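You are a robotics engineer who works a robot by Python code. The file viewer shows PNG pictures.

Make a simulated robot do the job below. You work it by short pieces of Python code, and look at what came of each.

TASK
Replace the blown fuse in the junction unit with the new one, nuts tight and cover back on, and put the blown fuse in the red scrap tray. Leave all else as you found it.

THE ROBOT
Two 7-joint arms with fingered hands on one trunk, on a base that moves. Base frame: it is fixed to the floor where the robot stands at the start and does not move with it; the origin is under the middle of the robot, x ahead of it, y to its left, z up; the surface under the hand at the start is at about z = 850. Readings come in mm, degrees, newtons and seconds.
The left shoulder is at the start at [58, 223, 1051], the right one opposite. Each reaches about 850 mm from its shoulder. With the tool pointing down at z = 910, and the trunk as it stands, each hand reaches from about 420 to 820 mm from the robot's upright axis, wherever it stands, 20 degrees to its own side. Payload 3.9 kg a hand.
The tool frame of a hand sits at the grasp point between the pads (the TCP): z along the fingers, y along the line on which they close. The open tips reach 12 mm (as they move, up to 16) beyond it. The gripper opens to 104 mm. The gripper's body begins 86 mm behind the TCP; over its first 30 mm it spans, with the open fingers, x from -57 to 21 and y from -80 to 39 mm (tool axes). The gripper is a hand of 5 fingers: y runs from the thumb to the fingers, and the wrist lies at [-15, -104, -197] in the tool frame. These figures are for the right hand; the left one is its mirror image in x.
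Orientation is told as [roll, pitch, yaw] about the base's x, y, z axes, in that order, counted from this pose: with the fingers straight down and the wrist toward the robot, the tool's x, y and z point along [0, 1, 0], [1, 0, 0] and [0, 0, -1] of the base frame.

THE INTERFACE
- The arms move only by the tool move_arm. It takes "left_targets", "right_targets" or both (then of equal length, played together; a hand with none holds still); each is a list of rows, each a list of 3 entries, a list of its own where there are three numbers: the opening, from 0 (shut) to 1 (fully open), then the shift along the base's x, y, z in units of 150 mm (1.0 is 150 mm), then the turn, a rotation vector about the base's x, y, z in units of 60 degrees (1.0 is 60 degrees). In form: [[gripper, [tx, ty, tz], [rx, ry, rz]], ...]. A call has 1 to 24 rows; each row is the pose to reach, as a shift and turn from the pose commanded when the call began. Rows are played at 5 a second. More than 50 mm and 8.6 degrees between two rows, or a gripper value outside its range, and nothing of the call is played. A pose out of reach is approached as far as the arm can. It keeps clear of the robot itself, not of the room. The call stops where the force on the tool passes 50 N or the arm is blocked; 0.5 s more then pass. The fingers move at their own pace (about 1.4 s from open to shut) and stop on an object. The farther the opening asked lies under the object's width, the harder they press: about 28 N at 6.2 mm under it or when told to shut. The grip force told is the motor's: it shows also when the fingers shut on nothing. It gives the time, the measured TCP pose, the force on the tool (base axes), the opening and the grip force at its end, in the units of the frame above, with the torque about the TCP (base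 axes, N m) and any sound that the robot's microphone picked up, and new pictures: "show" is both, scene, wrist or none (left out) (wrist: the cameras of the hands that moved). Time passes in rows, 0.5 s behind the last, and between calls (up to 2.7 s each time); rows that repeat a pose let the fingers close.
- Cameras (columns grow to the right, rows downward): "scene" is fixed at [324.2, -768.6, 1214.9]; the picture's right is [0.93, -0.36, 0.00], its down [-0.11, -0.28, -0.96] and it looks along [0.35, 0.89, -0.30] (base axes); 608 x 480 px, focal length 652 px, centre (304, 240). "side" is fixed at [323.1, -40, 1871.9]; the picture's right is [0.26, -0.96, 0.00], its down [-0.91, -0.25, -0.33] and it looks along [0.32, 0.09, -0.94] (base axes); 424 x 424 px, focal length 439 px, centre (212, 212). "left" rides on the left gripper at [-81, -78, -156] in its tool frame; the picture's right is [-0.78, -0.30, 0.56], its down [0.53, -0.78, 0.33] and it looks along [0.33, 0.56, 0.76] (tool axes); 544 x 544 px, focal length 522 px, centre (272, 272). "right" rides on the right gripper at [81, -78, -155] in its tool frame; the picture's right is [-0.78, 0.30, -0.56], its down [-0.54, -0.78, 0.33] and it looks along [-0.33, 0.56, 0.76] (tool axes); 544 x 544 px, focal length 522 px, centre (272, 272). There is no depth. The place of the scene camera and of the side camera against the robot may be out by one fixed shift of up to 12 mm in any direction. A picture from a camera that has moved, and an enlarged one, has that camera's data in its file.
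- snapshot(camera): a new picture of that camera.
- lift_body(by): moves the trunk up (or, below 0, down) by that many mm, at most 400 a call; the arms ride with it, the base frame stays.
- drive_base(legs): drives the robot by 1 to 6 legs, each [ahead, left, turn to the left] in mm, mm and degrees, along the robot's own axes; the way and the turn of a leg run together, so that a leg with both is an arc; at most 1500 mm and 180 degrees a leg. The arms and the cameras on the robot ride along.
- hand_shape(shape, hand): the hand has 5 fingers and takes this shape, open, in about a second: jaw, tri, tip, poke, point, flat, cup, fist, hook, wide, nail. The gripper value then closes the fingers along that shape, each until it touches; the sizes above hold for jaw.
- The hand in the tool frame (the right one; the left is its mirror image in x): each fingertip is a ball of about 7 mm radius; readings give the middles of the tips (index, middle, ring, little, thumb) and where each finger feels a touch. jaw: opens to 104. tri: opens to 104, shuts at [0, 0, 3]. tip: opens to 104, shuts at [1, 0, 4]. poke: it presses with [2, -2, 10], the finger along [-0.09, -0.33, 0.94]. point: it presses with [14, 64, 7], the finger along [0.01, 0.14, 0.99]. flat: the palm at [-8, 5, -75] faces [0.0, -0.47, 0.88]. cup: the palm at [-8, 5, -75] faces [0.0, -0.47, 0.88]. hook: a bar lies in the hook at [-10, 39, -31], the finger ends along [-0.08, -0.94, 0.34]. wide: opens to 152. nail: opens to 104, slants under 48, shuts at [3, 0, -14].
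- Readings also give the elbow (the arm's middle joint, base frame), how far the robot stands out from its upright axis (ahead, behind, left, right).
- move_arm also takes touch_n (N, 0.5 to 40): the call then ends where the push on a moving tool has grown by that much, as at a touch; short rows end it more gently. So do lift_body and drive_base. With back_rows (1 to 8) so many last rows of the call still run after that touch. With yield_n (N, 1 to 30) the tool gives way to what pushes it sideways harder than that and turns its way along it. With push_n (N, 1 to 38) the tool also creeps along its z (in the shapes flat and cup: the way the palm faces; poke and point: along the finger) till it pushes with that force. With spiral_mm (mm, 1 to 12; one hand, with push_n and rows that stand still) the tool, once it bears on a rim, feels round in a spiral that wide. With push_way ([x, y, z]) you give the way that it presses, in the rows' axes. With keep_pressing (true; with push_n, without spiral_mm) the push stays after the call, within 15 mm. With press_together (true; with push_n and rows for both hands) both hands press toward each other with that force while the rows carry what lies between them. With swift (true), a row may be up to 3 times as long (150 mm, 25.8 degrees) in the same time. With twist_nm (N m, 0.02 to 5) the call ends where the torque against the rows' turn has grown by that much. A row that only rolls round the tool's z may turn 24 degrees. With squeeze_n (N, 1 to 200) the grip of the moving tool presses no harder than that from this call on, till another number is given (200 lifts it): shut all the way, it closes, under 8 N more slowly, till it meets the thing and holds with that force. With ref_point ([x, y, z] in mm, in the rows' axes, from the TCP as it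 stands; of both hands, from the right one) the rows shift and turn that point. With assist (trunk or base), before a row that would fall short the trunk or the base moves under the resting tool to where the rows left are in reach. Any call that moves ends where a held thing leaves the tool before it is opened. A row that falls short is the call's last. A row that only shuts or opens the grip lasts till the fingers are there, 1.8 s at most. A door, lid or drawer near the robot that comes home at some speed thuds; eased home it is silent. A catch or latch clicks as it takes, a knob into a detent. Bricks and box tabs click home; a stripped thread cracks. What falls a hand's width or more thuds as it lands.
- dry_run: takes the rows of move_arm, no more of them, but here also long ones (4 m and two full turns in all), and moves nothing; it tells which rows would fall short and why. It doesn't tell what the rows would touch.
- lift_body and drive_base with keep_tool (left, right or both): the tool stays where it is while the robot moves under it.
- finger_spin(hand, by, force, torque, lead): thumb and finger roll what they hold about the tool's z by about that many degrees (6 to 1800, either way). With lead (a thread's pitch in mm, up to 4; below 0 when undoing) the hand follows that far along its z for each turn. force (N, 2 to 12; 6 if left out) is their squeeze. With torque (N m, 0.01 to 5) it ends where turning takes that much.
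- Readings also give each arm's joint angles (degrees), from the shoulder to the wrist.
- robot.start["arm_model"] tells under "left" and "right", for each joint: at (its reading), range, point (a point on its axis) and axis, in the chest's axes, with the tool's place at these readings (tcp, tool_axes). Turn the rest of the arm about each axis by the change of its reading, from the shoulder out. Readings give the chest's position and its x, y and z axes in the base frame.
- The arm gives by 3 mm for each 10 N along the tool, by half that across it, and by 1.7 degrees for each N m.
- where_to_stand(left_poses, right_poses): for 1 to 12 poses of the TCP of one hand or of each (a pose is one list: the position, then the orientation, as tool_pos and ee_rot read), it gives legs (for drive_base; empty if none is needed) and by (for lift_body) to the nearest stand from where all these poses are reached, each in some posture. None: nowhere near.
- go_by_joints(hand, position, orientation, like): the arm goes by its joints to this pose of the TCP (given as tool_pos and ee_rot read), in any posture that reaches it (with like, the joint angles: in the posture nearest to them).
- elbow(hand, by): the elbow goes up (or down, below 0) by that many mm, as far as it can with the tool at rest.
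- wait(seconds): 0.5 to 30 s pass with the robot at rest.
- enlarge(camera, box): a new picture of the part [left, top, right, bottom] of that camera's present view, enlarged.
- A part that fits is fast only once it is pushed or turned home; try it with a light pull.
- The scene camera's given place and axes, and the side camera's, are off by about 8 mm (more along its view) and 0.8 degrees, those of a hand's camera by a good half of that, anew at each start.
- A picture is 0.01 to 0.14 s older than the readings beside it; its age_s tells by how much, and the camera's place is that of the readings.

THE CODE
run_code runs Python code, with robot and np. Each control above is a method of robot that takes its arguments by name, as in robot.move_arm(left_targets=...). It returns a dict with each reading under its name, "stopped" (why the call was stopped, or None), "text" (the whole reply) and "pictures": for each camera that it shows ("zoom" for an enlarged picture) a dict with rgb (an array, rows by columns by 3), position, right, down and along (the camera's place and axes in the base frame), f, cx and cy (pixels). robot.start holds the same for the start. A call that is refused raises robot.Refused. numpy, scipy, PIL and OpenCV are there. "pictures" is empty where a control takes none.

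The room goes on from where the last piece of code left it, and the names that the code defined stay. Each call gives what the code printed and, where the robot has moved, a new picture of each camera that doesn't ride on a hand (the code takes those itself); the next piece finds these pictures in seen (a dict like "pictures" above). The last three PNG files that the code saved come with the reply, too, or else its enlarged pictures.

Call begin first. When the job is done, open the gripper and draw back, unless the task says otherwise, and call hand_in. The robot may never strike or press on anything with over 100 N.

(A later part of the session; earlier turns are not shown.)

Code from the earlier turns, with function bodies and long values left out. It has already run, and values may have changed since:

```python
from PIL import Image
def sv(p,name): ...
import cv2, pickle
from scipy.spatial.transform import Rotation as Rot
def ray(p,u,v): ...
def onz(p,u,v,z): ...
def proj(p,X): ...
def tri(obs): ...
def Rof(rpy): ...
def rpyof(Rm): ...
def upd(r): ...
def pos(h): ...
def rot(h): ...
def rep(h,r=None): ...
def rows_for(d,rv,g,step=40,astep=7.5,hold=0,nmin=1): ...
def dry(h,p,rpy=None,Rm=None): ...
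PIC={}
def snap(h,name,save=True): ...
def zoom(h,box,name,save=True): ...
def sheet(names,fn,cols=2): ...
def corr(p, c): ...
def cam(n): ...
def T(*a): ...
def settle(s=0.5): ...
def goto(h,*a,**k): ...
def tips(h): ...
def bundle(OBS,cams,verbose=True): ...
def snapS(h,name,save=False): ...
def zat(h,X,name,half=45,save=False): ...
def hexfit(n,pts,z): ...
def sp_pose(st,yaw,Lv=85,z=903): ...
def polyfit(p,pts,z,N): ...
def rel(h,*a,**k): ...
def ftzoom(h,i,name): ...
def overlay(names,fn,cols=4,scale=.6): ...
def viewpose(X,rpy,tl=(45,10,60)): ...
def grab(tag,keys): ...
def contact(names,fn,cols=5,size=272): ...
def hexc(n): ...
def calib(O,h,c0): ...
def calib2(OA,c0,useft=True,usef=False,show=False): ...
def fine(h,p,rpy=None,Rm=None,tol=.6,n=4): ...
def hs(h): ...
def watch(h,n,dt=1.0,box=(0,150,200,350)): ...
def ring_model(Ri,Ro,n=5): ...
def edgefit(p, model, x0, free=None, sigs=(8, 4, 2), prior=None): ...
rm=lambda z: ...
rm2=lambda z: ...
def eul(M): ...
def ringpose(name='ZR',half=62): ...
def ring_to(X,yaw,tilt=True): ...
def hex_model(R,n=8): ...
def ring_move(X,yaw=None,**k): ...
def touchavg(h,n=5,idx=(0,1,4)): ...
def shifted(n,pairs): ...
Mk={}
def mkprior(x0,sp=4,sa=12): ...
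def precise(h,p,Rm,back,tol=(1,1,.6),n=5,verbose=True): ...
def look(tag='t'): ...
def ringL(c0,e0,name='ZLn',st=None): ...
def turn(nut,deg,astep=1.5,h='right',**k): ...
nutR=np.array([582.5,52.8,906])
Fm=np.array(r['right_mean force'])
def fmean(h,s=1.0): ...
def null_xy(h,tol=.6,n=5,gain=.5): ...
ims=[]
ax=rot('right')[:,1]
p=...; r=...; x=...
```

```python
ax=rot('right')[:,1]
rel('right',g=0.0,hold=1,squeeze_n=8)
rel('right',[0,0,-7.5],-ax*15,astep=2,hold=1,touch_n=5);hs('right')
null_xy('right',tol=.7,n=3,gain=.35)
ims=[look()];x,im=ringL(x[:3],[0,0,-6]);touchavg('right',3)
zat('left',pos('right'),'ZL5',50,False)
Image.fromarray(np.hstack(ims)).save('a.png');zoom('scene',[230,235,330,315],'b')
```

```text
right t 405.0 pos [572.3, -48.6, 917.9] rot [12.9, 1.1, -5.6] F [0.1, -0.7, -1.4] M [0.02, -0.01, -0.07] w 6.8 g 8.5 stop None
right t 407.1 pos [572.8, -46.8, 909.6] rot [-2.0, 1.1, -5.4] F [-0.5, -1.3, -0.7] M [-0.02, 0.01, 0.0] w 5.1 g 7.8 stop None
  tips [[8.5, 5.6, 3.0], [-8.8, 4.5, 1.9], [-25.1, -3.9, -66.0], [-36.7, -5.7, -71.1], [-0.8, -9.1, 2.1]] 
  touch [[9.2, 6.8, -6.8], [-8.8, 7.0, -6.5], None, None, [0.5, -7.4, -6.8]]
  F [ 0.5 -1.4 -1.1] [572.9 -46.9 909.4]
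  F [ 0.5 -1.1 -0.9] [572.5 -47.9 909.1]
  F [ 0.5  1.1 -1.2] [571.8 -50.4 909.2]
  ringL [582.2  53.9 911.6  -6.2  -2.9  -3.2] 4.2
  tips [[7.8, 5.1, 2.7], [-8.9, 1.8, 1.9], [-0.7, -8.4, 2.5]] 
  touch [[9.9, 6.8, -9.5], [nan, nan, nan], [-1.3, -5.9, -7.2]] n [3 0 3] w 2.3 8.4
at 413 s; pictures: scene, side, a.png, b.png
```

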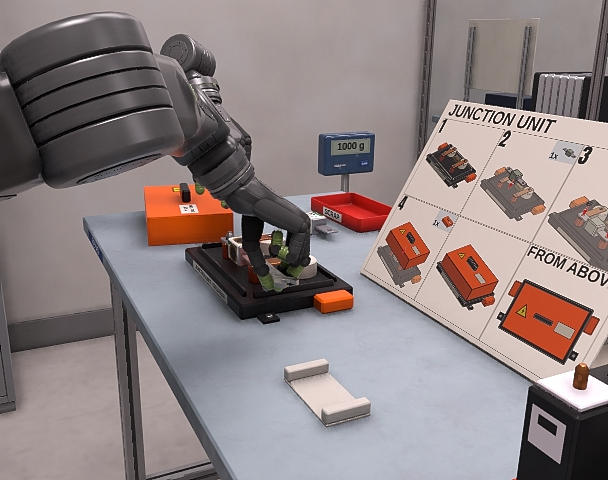

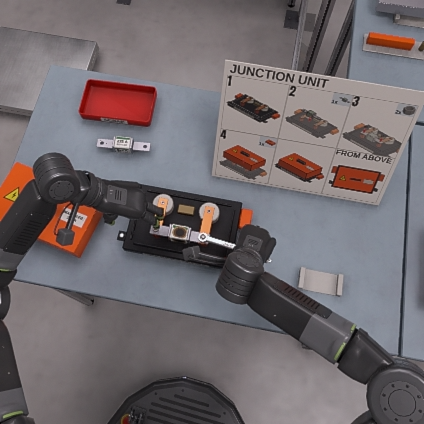

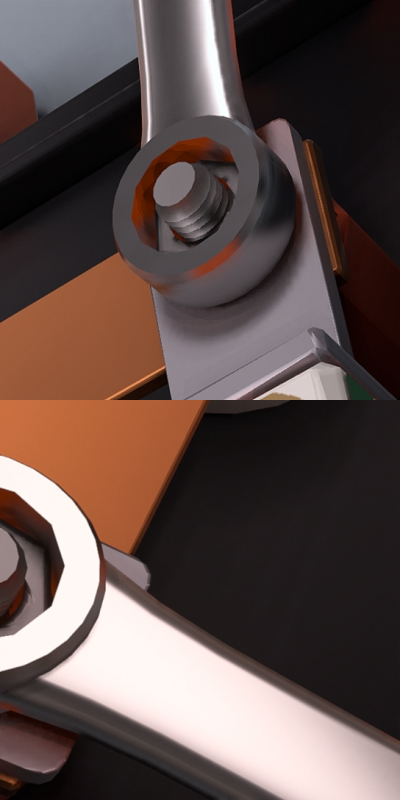

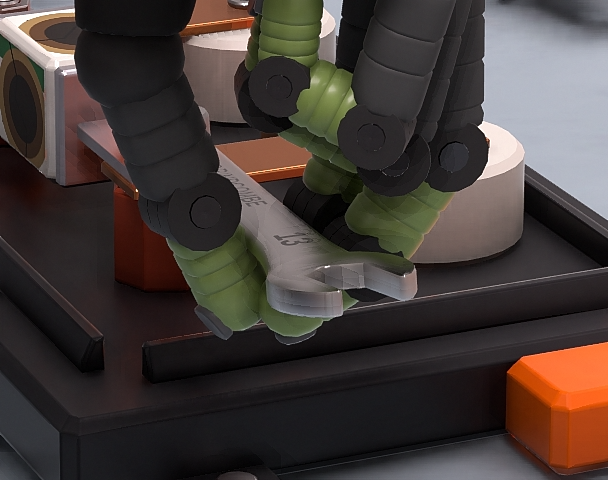

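```python
rel('right',[0,1,-9],[2,0,0],step=2,hold=1,touch_n=5);hs('right')
rel('right',g=0.09,hold=1);hs('right')
ims=[look()];x,im=ringL(x[:3],[0,0,-4])
for i in range(3):
    rel('right',[0,0,-5],step=2,hold=1,touch_n=4);hs('right');ims.append(look());x,im=ringL(x[:3],x[3:6]+[3,0,0])
Image.fromarray(np.hstack(ims)).save('a.png');zoom('scene',[230,235,330,315],'b')
```

```text
right t 415.4 pos [572.1, -48.2, 901.2] rot [-0.1, 1.3, -5.2] F [0.5, -2.3, -0.7] M [0.03, -0.02, -0.09] w 0.9 g 8.0 stop None
  tips [[8.6, 4.4, 3.5], [-8.9, 1.8, 1.9], [-25.1, -3.9, -66.0], [-36.7, -5.7, -71.1], [-0.7, -8.4, 2.5]] 
  touch [[9.2, 7.0, -9.3], None, None, None, [-2.0, -5.9, -6.6]]
right t 416.8 pos [571.7, -47.5, 900.2] rot [0.0, 1.2, -5.3] F [0.4, 0.3, -0.5] M [-0.01, -0.02, 0.04] w 6.5 g 0.1 stop None
  tips [[9.0, 8.7, 3.7], [-8.8, 5.8, 2.1], [-25.1, -3.9, -66.0], [-36.7, -5.7, -71.1], [-1.1, -11.2, 2.0]] 
  touch [None, [-9.3, 7.0, -5.0], None, None, [-0.7, -6.3, -5.1]]
  ringL [581.6  53.8 912.2   0.9  -5.2  -3.9] 4.3
right t 417.8 pos [572.3, -47.9, 895.1] rot [0.0, 1.3, -5.1] F [0.2, -0.3, -0.1] M [0.02, -0.01, -0.01] w 7.1 g 0.1 stop None
  tips [[9.0, 8.7, 3.7], [-8.8, 5.8, 2.1], [-25.1, -3.9, -66.0], [-36.7, -5.7, -71.1], [-1.5, -9.6, 2.3]] 
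  touch [None, [-9.3, 7.9, -6.6], None, None, [-1.1, -4.6, -6.0]]
  ringL [581.4  53.9 912.6   3.5  -5.4  -4.3] 4.3
right t 419.0 pos [572.3, -46.6, 890.8] rot [-0.1, 1.2, -5.2] F [0.5, 0.8, -1.0] M [0.01, -0.03, 0.03] w 4.0 g 0.2 stop None
  tips [[9.0, 8.7, 3.7], [-9.5, 5.7, 3.1], [-25.1, -3.9, -66.0], [-36.7, -5.7, -71.1], [-0.5, -9.9, 2.3]] 
  touch [None, [-8.0, 8.5, -6.6], None, None, None]
  ringL [581.7  53.5 912.4   5.5  -3.4  -3. ] 4.4
right t 420.1 pos [573.2, -48.0, 885.0] rot [0.0, 1.2, -5.2] F [-0.4, -0.5, 0.1] M [0.04, -0.01, 0.01] w 7.6 g 0.1 stop None
  tips [[9.0, 8.7, 3.7], [-8.5, 6.5, 1.9], [-25.1, -3.9, -66.0], [-36.7, -5.7, -71.1], [-1.1, -9.8, 2.3]] 
  touch None
  ringL [582.   53.1 912.3   7.9  -0.6  -3.6] 4.6
at 420 s; pictures: scene, side, a.png, b.png
```

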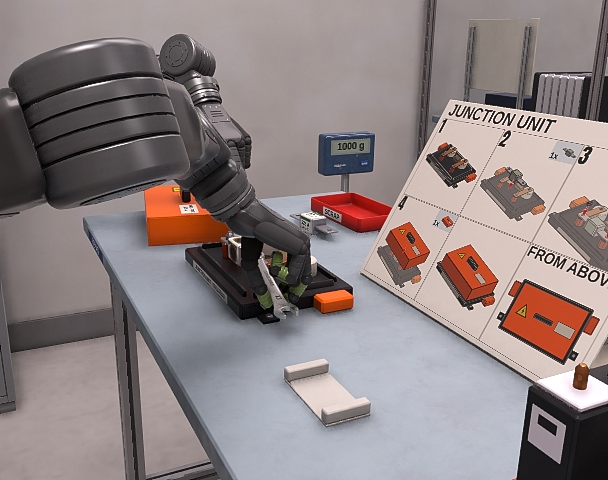

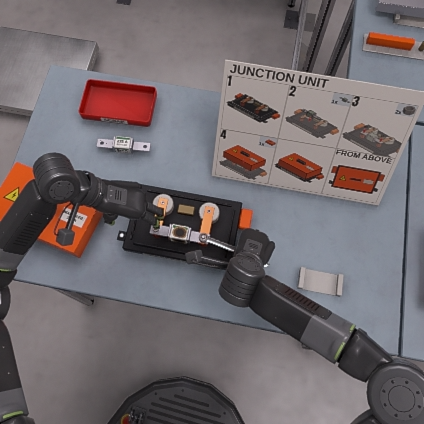

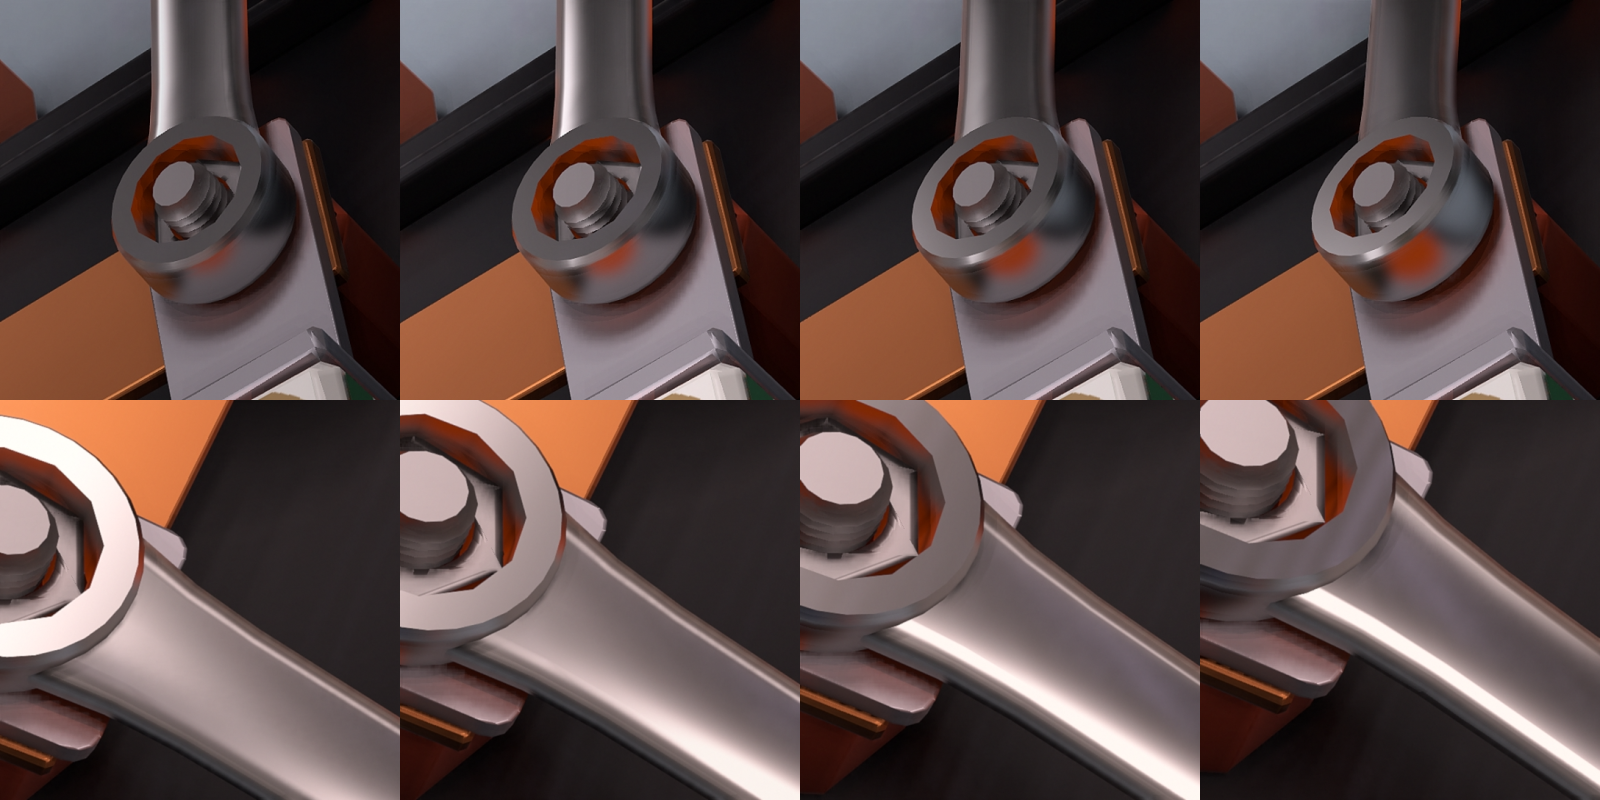

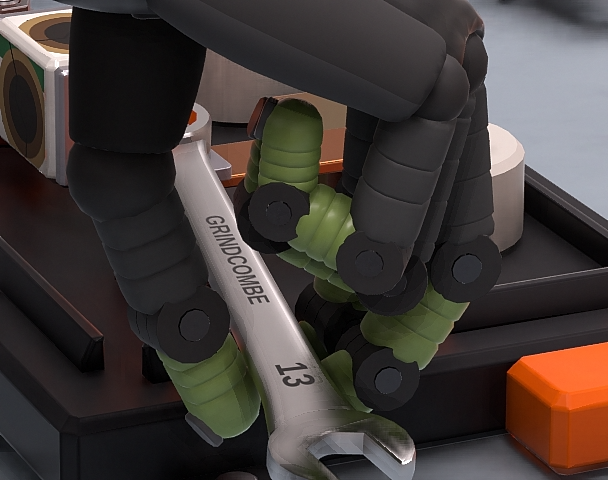

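```python
ims=[]
rel('right',[0,0,-5],step=1.5,hold=1,touch_n=4);hs('right');settle(2);ims.append(look());x,im=ringL(x[:3],x[3:6])
Image.fromarray(np.hstack(ims)).save('a.png');zoom('scene',[230,245,330,325],'b')
```

```text
right t 421.7 pos [571.2, -46.4, 878.9] rot [0.0, 1.2, -5.2] F [-0.4, 0.0, -0.5] M [-0.01, -0.02, 0.01] w 9.6 g 0.1 stop None
  tips [[8.7, 10.2, 3.6], [-9.2, 10.6, 3.3], [-24.6, -6.0, -57.0], [-35.6, -8.6, -62.3], [0.3, -11.9, 1.9]] 
  touch None
  ringL [582.2  52.8 912.2   8.   -0.5  -4.1] 4.5
at 424 s; pictures: scene, side, a.png, b.png
```

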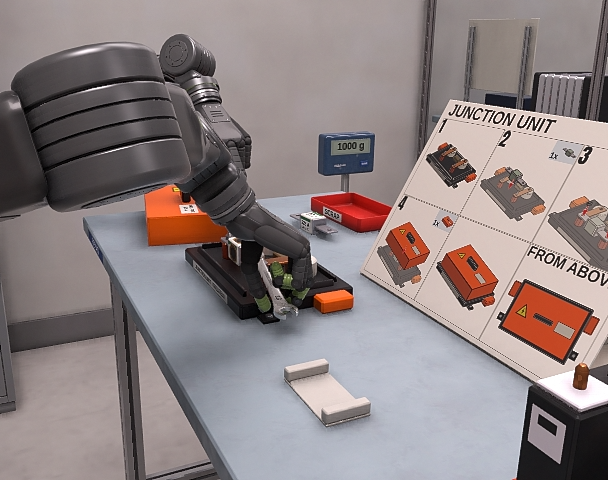

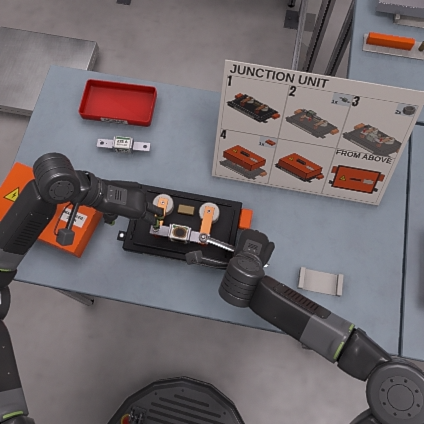

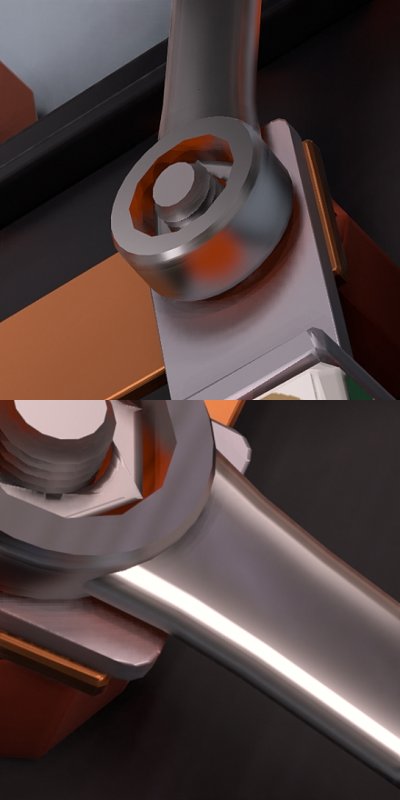

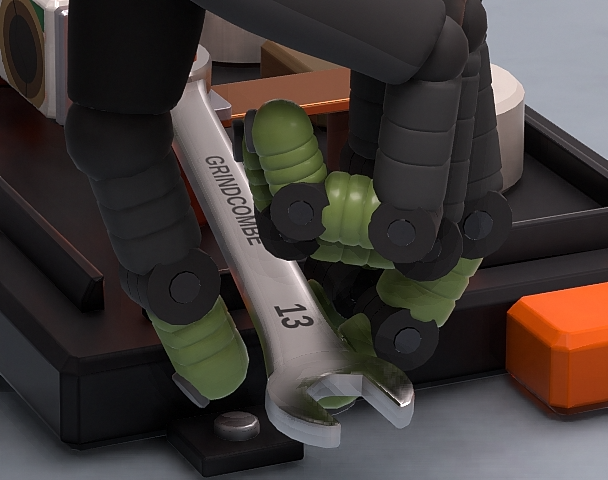

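```python
rel('right',g=0.3,hold=1,quiet=True)
rel('right',[0,0,32],step=8,touch_n=3)
Ms=Rot.from_euler('xyz',[8,0,-4],degrees=True).as_matrix();sx,sy,sz=Ms.T
Rt=np.array([sy,sx,-sz]).T
rc=np.array([582.2,53,912.2])
top=rc-62*sy-1.8*sz
pg=top-Rt@np.array([0,-1.0,0.5])
goto('right',pg+12*sz,Rm=Rt,step=10,hold=1)
snapS('right','R34');zat('left',top,'ZL5',60);sheet(['R34','ZL5'],'c.png');zoom('scene',[220,235,320,315],'b');print(tips('right'),pg)
```

```text
right t 426.4 pos [572.2, -46.9, 912.9] rot [-0.1, 1.2, -5.1] F [0.5, -0.7, 0.0] M [0.02, -0.01, -0.02] w 31.5 g 0.2 stop None
right t 428.3 pos [578.4, -11.3, 913.4] rot [8.2, 0.1, -4.3] F [0.6, -0.4, -0.5] M [0.01, 0.01, 0.0] w 31.5 g 0.1 stop None
[[603.2  -3.1 911.7]
 [601.9 -20.  909.5]
 [570.8 -42.6 967. ]
 [567.9 -53.6 971.4]
 [557.1  -8.2 912. ]] [578.9  -8.1 902.3]
at 429 s; pictures: scene, side, c.png, b.png
```

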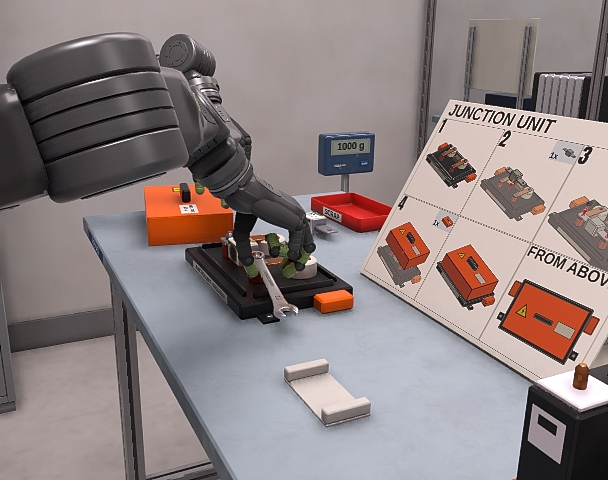

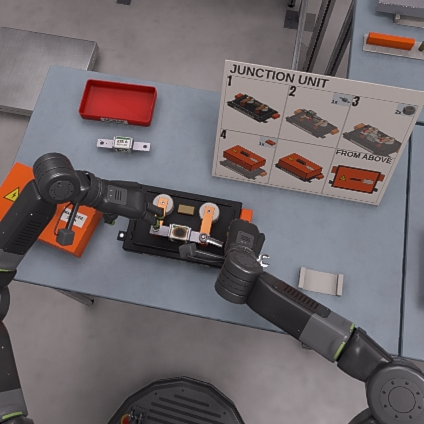

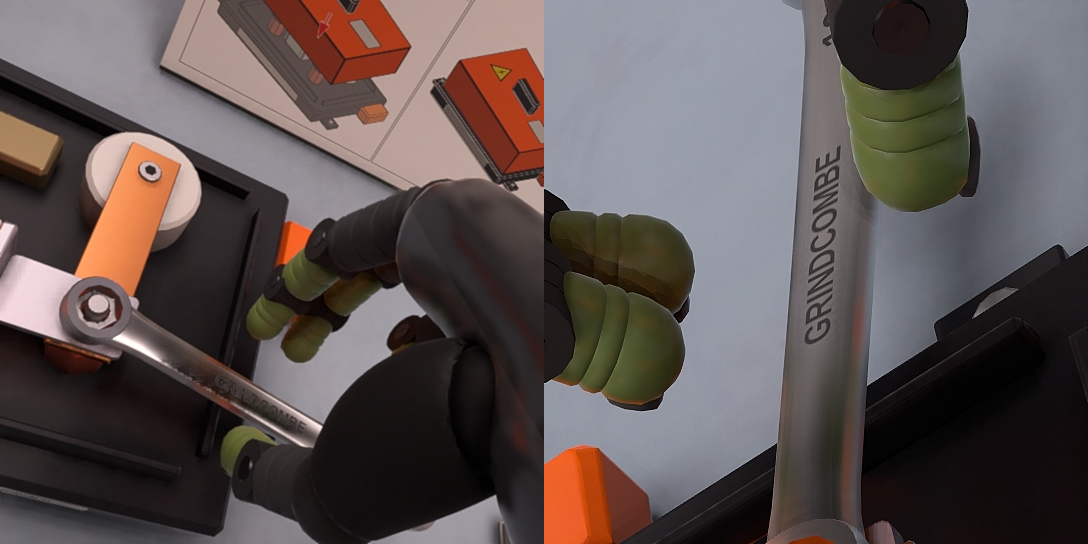

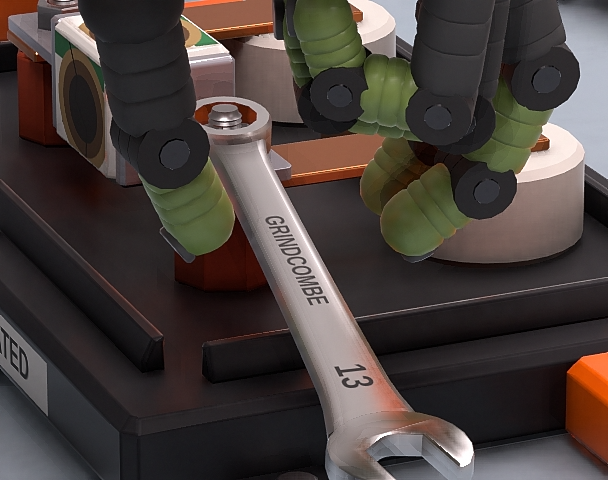

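```python
tp=tips('right');PIC['b']['h']='scene'
pl=shifted('ZL5',[(tp[0],(86,350)),(tp[4],(366,154))])
pr=shifted('R34',[(tp[0],(266,318)),(tp[1],(300,344))])
ps=shifted('b',[(tp[1],(414,223)),(tp[4],(199,219))])
for k,a,b,c in (('E',(283,155),(302,428),(318,300)),('G',(274,334),(221,383),(275,220))):
    for obs in ([(ps,*c),(pr,*b)],[(ps,*c),(pl,*a)],[(pl,*a),(pr,*b)],[(pl,*a),(pr,*b),(ps,*c)]):
        X,e=tri(obs);print(k,X,e,'tool',(X-pos('right'))@rot('right'));Mk[k]=X
print(top)
```

```text
ZL5 shift [[-0.8, -0.6, 0.2], [-0.2, -0.8, 1.0]]
R34 shift [[-0.1, 0.0, -0.1], [1.1, 0.1, 0.6]]
b shift [[6.7, -7.5, -13.1], [7.1, -7.2, -13.7]]
E [575.  -33.  899.6] [array([-2.3,  1.4]), array([ 0.7, -1.3])] tool [-25.   -2.9  11.8]
E [575.3 -33.2 899.7] [array([-0.8,  0.9]), array([-1.4,  0. ])] tool [-25.2  -2.7  11.6]
E [574.5 -32.5 900.1] [array([ 2. , -0.9]), array([ 0.1, -0.8])] tool [-24.5  -3.5  11.3]
E [575.  -33.  899.6] [array([0.7, 0.5]), array([ 0.9, -1.3]), array([-2.3,  1.2])] tool [-25.   -2.9  11.7]
G [577.3   3.9 904.8] [array([-2.8,  1.6]), array([ 1. , -1.7])] tool [12.4 -3.4 11.8]
G [577.9   4.7 904.6] [array([-1.2,  1.1]), array([-2.3,  0.1])] tool [13.1 -2.9 12.2]
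G [577.5   3.8 903.6] [array([ 3.4, -1.4]), array([ 0.3, -1.3])] tool [12.1 -3.2 13. ]
G [577.5   4.2 904.5] [array([ 0.2, -3.2]), array([ 0.1, -2.3]), array([-2.3,  2.4])] tool [12.6 -3.2 12.2]
[577.9  -8.  901.8]
at 429 s; pictures: none, as the robot has not moved
```

```python
pg=pos('right')+rot('right')@np.array([0,-1.0,11.7])
goto('right',pg,Rm=Rt,step=2.7,touch_n=3,hold=1)
precise('right',pg,Rt,7*sz,tol=(1.5,1.2,.45),n=7)
rel('right',g=0.18,hold=1,quiet=True,squeeze_n=9)
rel('right',g=0.0,hold=1,squeeze_n=9)
touchavg('right',3)
ims=[look()];x,im=ringL(x[:3],x[3:6])
snap('right','R33',False);zat('left',top,'ZL5',60);sheet(['R33','ZL5'],'c.png');zoom('scene',[220,235,320,315],'b')
```

```text
right t 431.1 pos [577.2, -8.9, 902.1] rot [8.0, 0.1, -3.8] F [-0.6, -0.2, 0.0] M [0.01, 0.02, -0.05] w 31.5 g 0.0 stop None
  err(tool) [ 0.7  1.5 -0.8] rv [-0.  -0.1 -0.1]
  err(tool) [-0.8 -0.7 -0.5] rv [-0.  -0.1 -0.1]
  err(tool) [-0.4 -0.4 -0.3] rv [0.3 0.3 0.2]
right t 438.8 pos [579.3, -8.0, 903.0] rot [7.8, -0.2, -4.1] F [-0.4, -0.9, -0.7] M [-0.02, 0.03, -0.02] w 11.2 g 9.1 stop None
  tips [[8.9, 11.6, 2.9], [-9.1, 11.9, 3.1], [-0.1, -12.4, 3.1]] 
  touch [[9.0, 6.2, 2.5], [-8.8, 6.8, 3.1], [-0.2, -7.2, 3.1]] n [3 3 3] w 11.0 8.8
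  ringL [582.2  52.8 912.5   8.6  -0.2  -2.1] 4.9
at 440 s; pictures: scene, side, c.png, b.png
```

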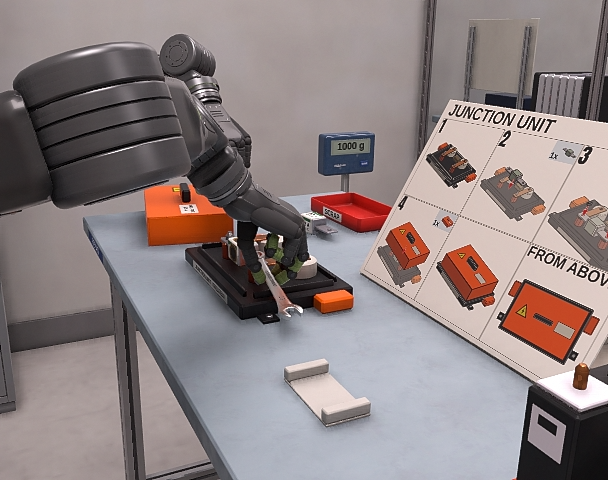

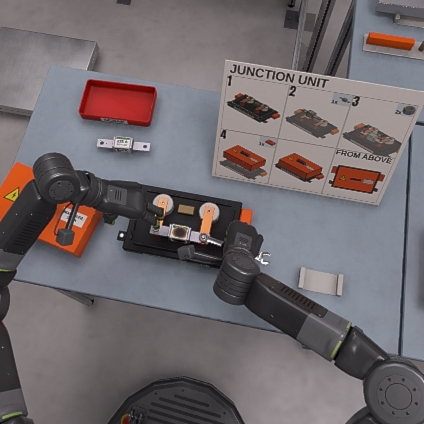

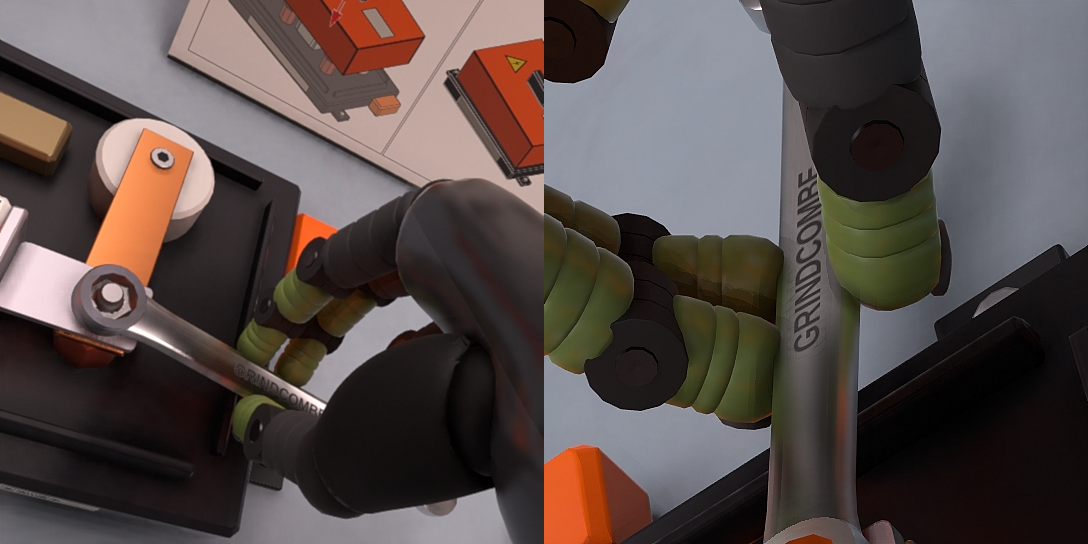

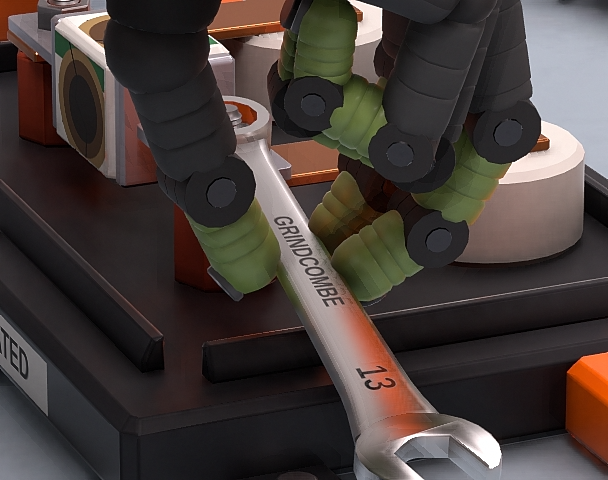

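```python
piv=np.array([582.2,53,908])
rel('right',[0,0,1.5],-sx*6.5,astep=2,ref_point=list(piv-pos('right')),touch_n=4,hold=1);hs('right')
ims=[look()];x,im=ringL(x[:3],[2,0,-2])
for dz in (3,3,4,8):
    f=fmean('right',.6);z0=x[2]
    r=rel('right',[np.clip(f[0]*.3,-1,1),np.clip(f[1]*.3,-1,1),dz],step=1.5,hold=1,touch_n=3);hs('right')
    zat('left',[582,53,908+max(0,x[2]-912)+dz],'ZLn',42);x,im=ringL(x[:3]+[0,0,dz*.7],x[3:6]);ims.append(np.vstack([cv2.resize(im,(400,400)),cv2.resize(snap('right','t',False)['rgb'],(400,400))]))
    if r['stopped'] or x[3]<-4:break
Image.fromarray(np.hstack(ims)).save('a.png')
```

```text
right t 441.9 pos [578.1, -9.0, 912.2] rot [1.6, -0.2, -4.2] F [0.9, -0.2, 0.1] M [-0.01, 0.01, -0.01] w 0.1 g 4.8 stop stopped in row 5 (right hand): the held thing left the tool; the commanded pose is now the measured one
  tips [[8.6, 7.0, 4.4], [-9.3, 6.1, 4.2], [-25.1, -7.2, -56.7], [-35.1, -9.7, -61.5], [0.2, -7.1, 3.7]] 
  touch None
  ringL [579.1  53.5 913.   -0.7  -2.2  -9.2] 2.9
right t 443.9 pos [578.2, -9.2, 915.8] rot [1.6, -0.2, -4.2] F [-0.2, 1.2, 0.2] M [0.01, 0.01, 0.0] w 0.1 g 9.2 stop None
  tips [[9.2, 4.8, 4.0], [-8.9, 3.7, 3.9], [-25.1, -4.3, -65.9], [-37.4, -4.6, -71.4], [0.0, -3.6, 3.0]] 
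  touch None
  ringL [578.1  55.2 915.   -0.5  -0.8 -10.8] 3.1
right t 445.6 pos [577.8, -8.7, 919.3] rot [1.6, -0.2, -4.2] F [0.1, -0.4, -0.5] M [0.02, -0.02, 0.01] w 0.1 g 9.2 stop None
  tips [[9.2, 4.8, 4.0], [-8.9, 3.7, 3.9], [-25.1, -4.3, -65.9], [-37.4, -4.6, -71.4], [0.0, -3.6, 3.0]] 
  touch None
  ringL [577.4  56.5 916.   -0.4   0.3 -12.1] 3.1
right t 447.3 pos [578.5, -9.2, 922.8] rot [1.6, -0.2, -4.2] F [-0.5, 0.5, -0.6] M [0.03, 0.01, 0.02] w 0.1 g 9.4 stop None
  tips [[9.2, 4.8, 4.0], [-8.9, 3.7, 3.9], [-25.1, -4.3, -65.9], [-37.4, -4.6, -71.4], [0.0, -3.6, 3.0]] 
  touch None
  ringL [576.5  58.  917.7  -0.3   0.4 -14.1] 3.1
right t 449.5 pos [577.7, -9.5, 930.0] rot [1.6, -0.2, -4.2] F [-0.5, 0.2, -0.7] M [-0.02, 0.01, 0.0] w 0.1 g 9.2 stop None
  tips [[9.2, 4.8, 4.0], [-8.9, 3.7, 3.9], [-25.1, -4.3, -65.9], [-37.4, -4.6, -71.4], [0.0, -3.6, 3.0]] 
  touch None
  ringL [576.9  55.7 924.3  17.7   7.3 -16.3] 3.0
at 450 s; pictures: scene, side, a.png
```

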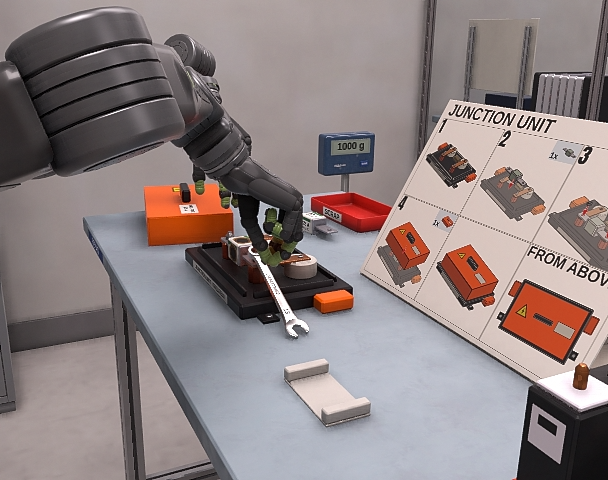

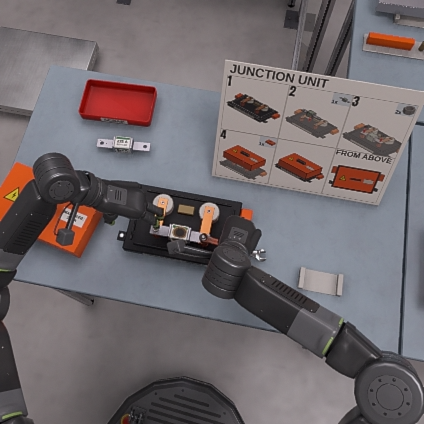

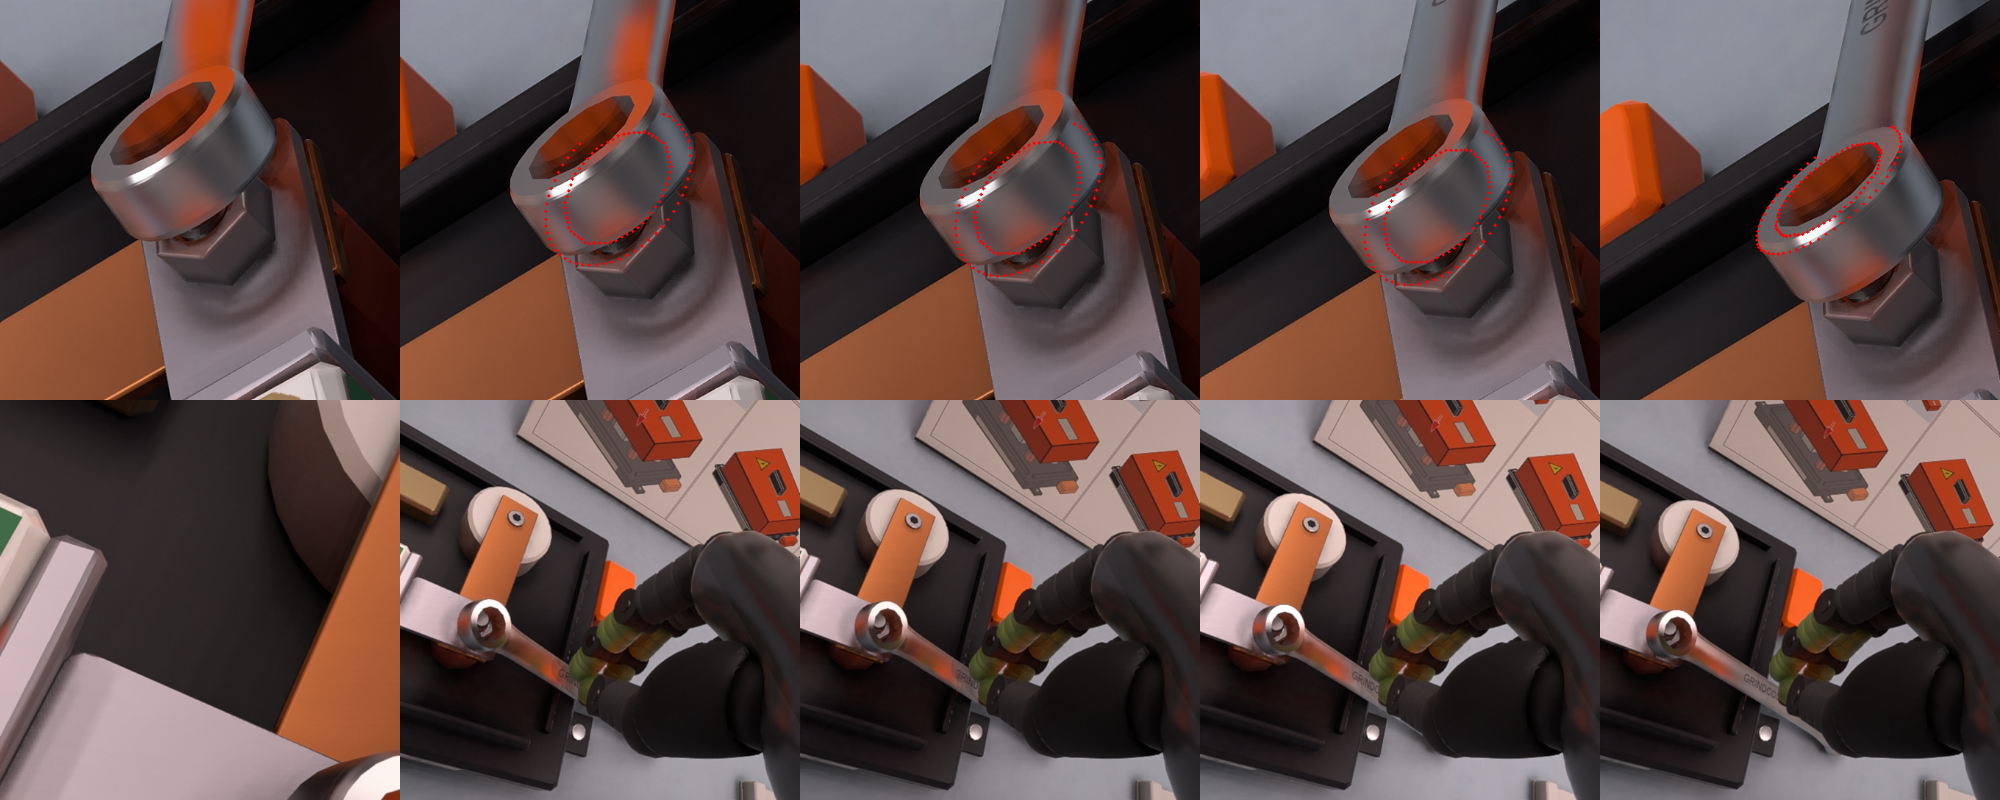

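```python
rel('right',g=0.3,hold=1,quiet=True,squeeze_n=200)
goto('right',[582,-36,905],[21,0,0],step=8,astep=4,touch_n=3,hold=1)
snapS('right','R35');zat('left',[583,-20,890],'ZL5',65);zat('left',[582,53,915],'ZLn',42);sheet(['R35','ZL5','ZLn'],'c.png',3);zoom('scene',[225,240,335,345],'b');print(tips('right'))
```

```text
right t 453.5 pos [581.1, -36.2, 904.6] rot [21.4, -0.1, 0.0] F [-0.5, -0.9, 0.0] M [0.01, -0.01, 0.02] w 31.9 g 0.0 stop None
[[603.2 -26.6 904. ]
 [604.3 -44.  897.7]
 [574.6 -79.8 946.7]
 [571.7 -91.9 949.4]
 [557.5 -34.9 901.3]]
at 454 s; pictures: scene, side, c.png, b.png
```

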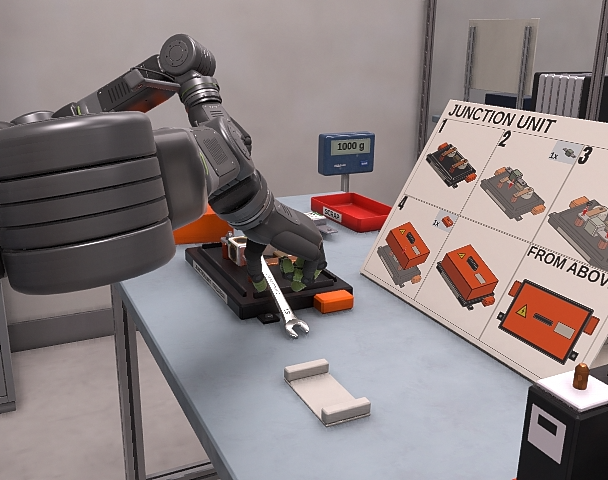

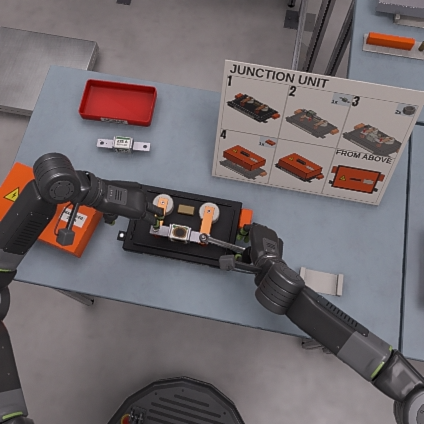

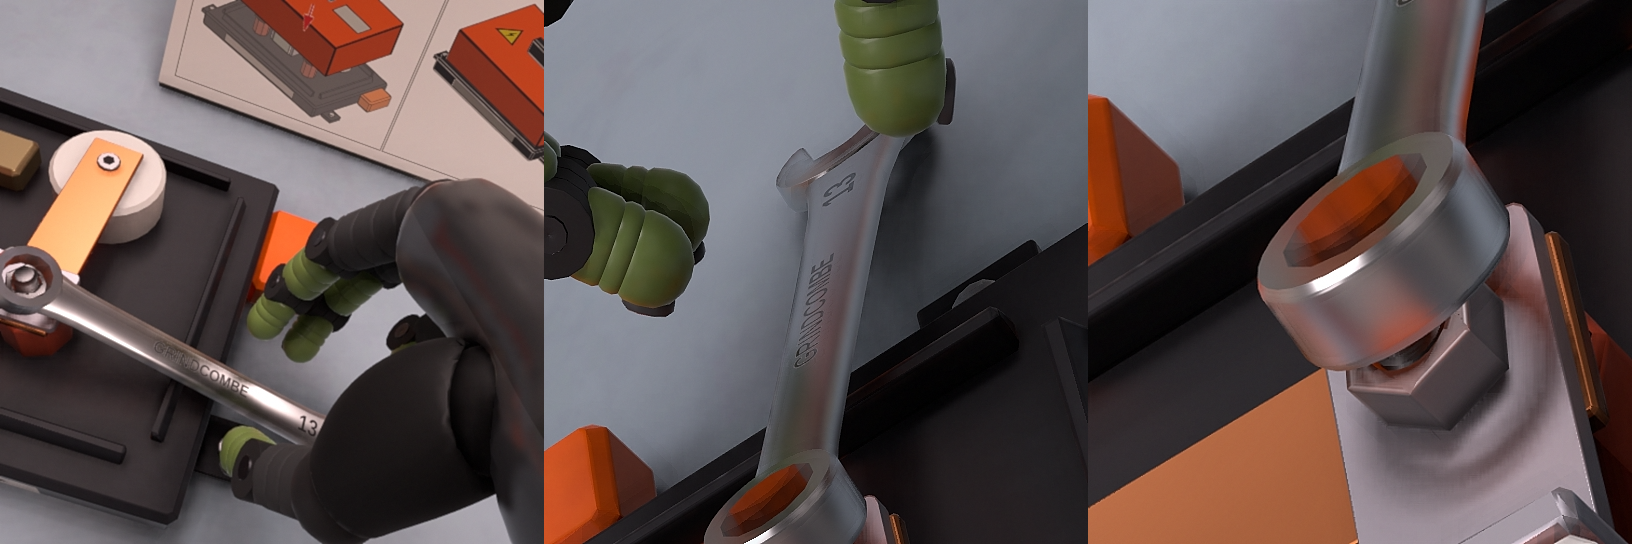

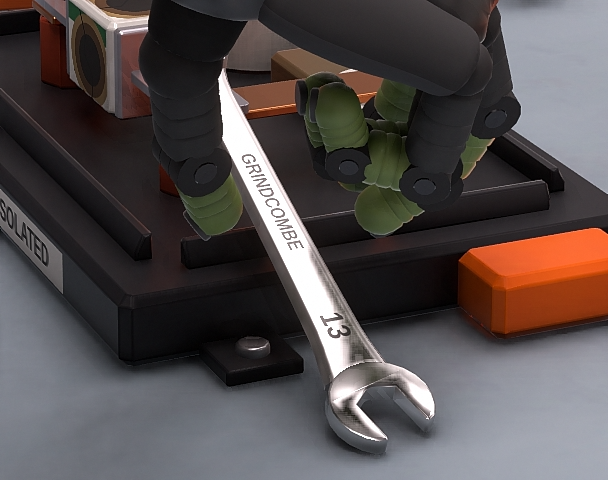

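```python
tp=tips('right');PIC['b']['h']='scene'
pl=shifted('ZL5',[(tp[0],(98,260)),(tp[4],(350,86))])
pr=shifted('R35',[(tp[0],(266,318)),(tp[1],(300,344))])
ps=shifted('b',[(tp[1],(381,211)),(tp[4],(216,207))])
for k,a,b,c in (('13',(295,190),(308,424),(335,325)),('E',(281,260),(244,392),(294,246)),('G',(260,360),(159,348),(250,160))):
    X,e=tri([(pl,*a),(pr,*b),(ps,*c)]);print(k,X,e,'tool',(X-pos('right'))@rot('right'));Mk[k]=X
p=cam('ZLn');x,im=ringL(onz(p,268,212,919),[22,2,2]);Image.fromarray(im).save('a.png')
sy=Mk['G']-Mk['13'];sy/=np.linalg.norm(sy);sx=np.cross(sy,[0,0,1]);sx/=np.linalg.norm(sx);sz=np.cross(sx,sy)
Rt=np.array([sy,sx,-sz]).T;print(rpyof(Rt),np.linalg.norm(x[:3]-Mk['13']))
```

```text
ZL5 shift [[-2.8, -0.6, -1.1], [-2.4, -0.7, -0.0]]
R35 shift [[-2.2, 0.8, -1.3], [-0.3, -0.4, -0.1]]
b shift [[6.1, -7.9, -13.5], [4.9, -7.3, -14.4]]
13 [584.1 -59.6 871.7] [array([-3.7, -2.3]), array([-1.4,  0.6]), array([0.1, 1.5])] tool [-33.8   2.9  22.2]
E [582.1 -30.1 884.2] [array([-3.8, -1.8]), array([-0.8, -0.1]), array([-1. ,  1.9])] tool [-1.7  0.9 21.3]
G [580.5   4.6 898.3] [array([-3.4, -2. ]), array([-0.4, -0.9]), array([-1.6,  2.2])] tool [35.7 -0.8 20.7]
  ringL [579.9  49.4 919.   22.8  -1.    3.2] 4.2
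[22.5  0.   3.2] 118.88012355315094
at 454 s; pictures: a.png
```

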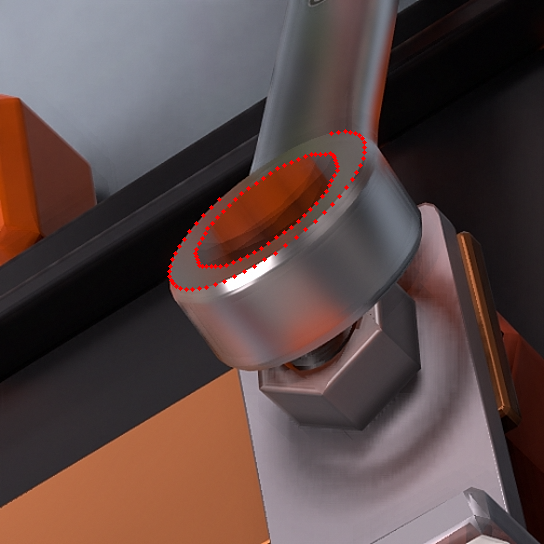

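```python
pg=Mk['E']-Rt@np.array([0,-1.5,-1.0])
goto('right',pg+8*sz,Rm=Rt,step=4,touch_n=3)
goto('right',pg,Rm=Rt,step=2.7,touch_n=3,hold=1)
precise('right',pg,Rt,7*sz,tol=(1.5,1.2,.45),n=7)
rel('right',g=0.18,hold=1,quiet=True,squeeze_n=9)
rel('right',g=0.0,hold=1,squeeze_n=9)
touchavg('right',3)
snap('right','R33',False);zat('left',[583,-20,890],'ZL5',65);sheet(['R33','ZL5'],'c.png');zoom('scene',[225,240,335,345],'b')
```

```text
right t 456.2 pos [584.3, -33.8, 890.6] rot [22.5, 0.1, 3.1] F [0.2, 1.1, -0.6] M [-0.02, -0.02, -0.01] w 31.9 g 0.1 stop None
right t 457.9 pos [585.3, -29.1, 883.3] rot [22.2, -0.3, 3.7] F [0.4, 0.2, 0.1] M [-0.02, -0.01, -0.06] w 31.9 g 0.0 stop None
  err(tool) [-0.4 -1.7 -0.1] rv [ 0.3  0.1 -0.4]
  err(tool) [-1.5  0.7 -0.5] rv [-0.4 -0.1  0.1]
  err(tool) [0.6 0.3 0.3] rv [0.3 0.1 0. ]
right t 464.6 pos [583.4, -30.4, 883.1] rot [22.2, -0.1, 3.2] F [0.0, -0.9, 0.2] M [0.01, 0.0, -0.02] w 7.2 g 8.0 stop None
  tips [[8.1, 8.1, 2.6], [-9.5, 7.3, 2.5], [1.1, -2.4, 0.0]] 
  touch [[8.8, 11.3, -12.4], [nan, nan, nan], [0.9, 2.8, -2.0]] n [3 0 3] w 6.4 8.8
at 466 s; pictures: scene, side, c.png, b.png
```

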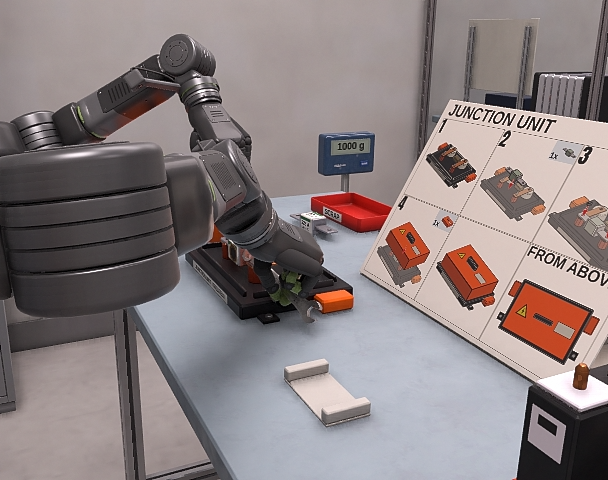

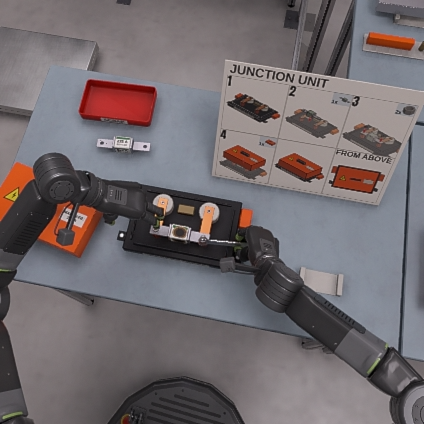

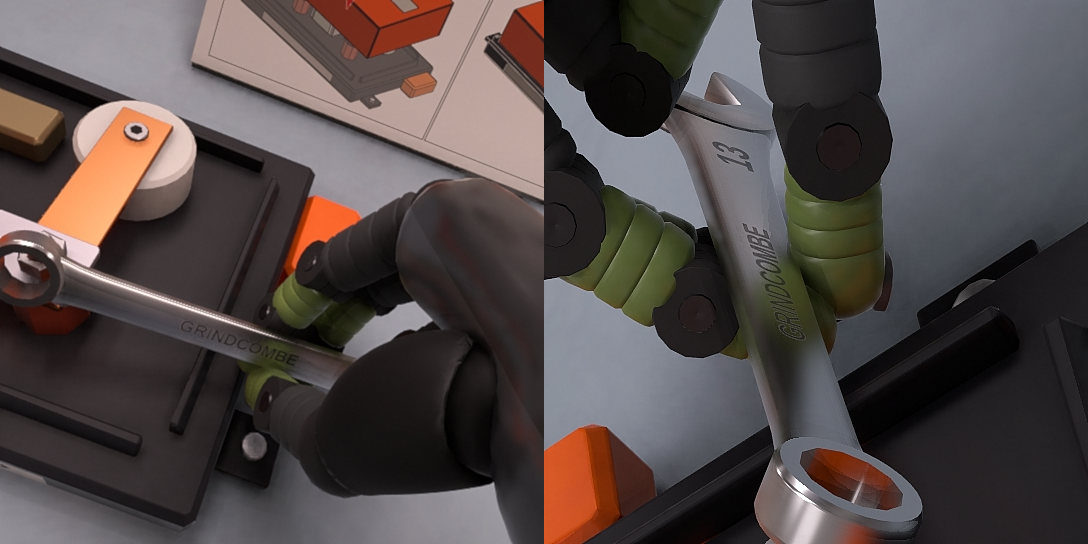

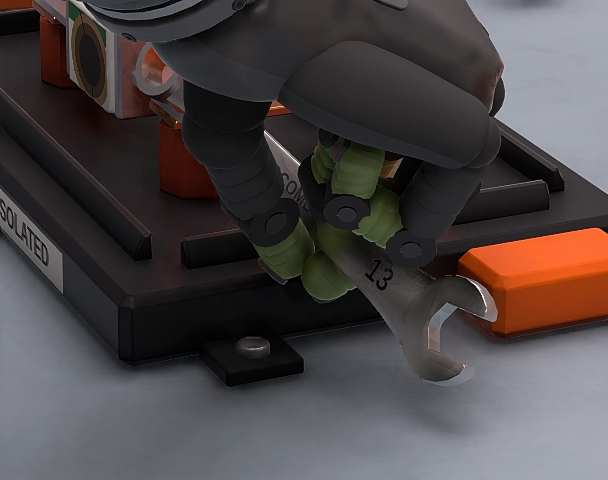

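```python
zat('left',[580,53,915],'ZLn',42);zoom('right',[0,200,130,330],'ZRn',False);sheet(['ZLn','ZRn'],'a.png');hs('right')
```

```text
tips [[8.1, 8.1, 2.6], [-9.5, 7.3, 2.5], [-25.4, -3.9, -66.0], [-37.5, -6.4, -70.4], [1.1, -2.4, 0.0]] 
  touch [[8.8, 11.5, -12.4], None, None, None, [1.3, 2.6, -1.6]]
at 466 s; pictures: a.png
```

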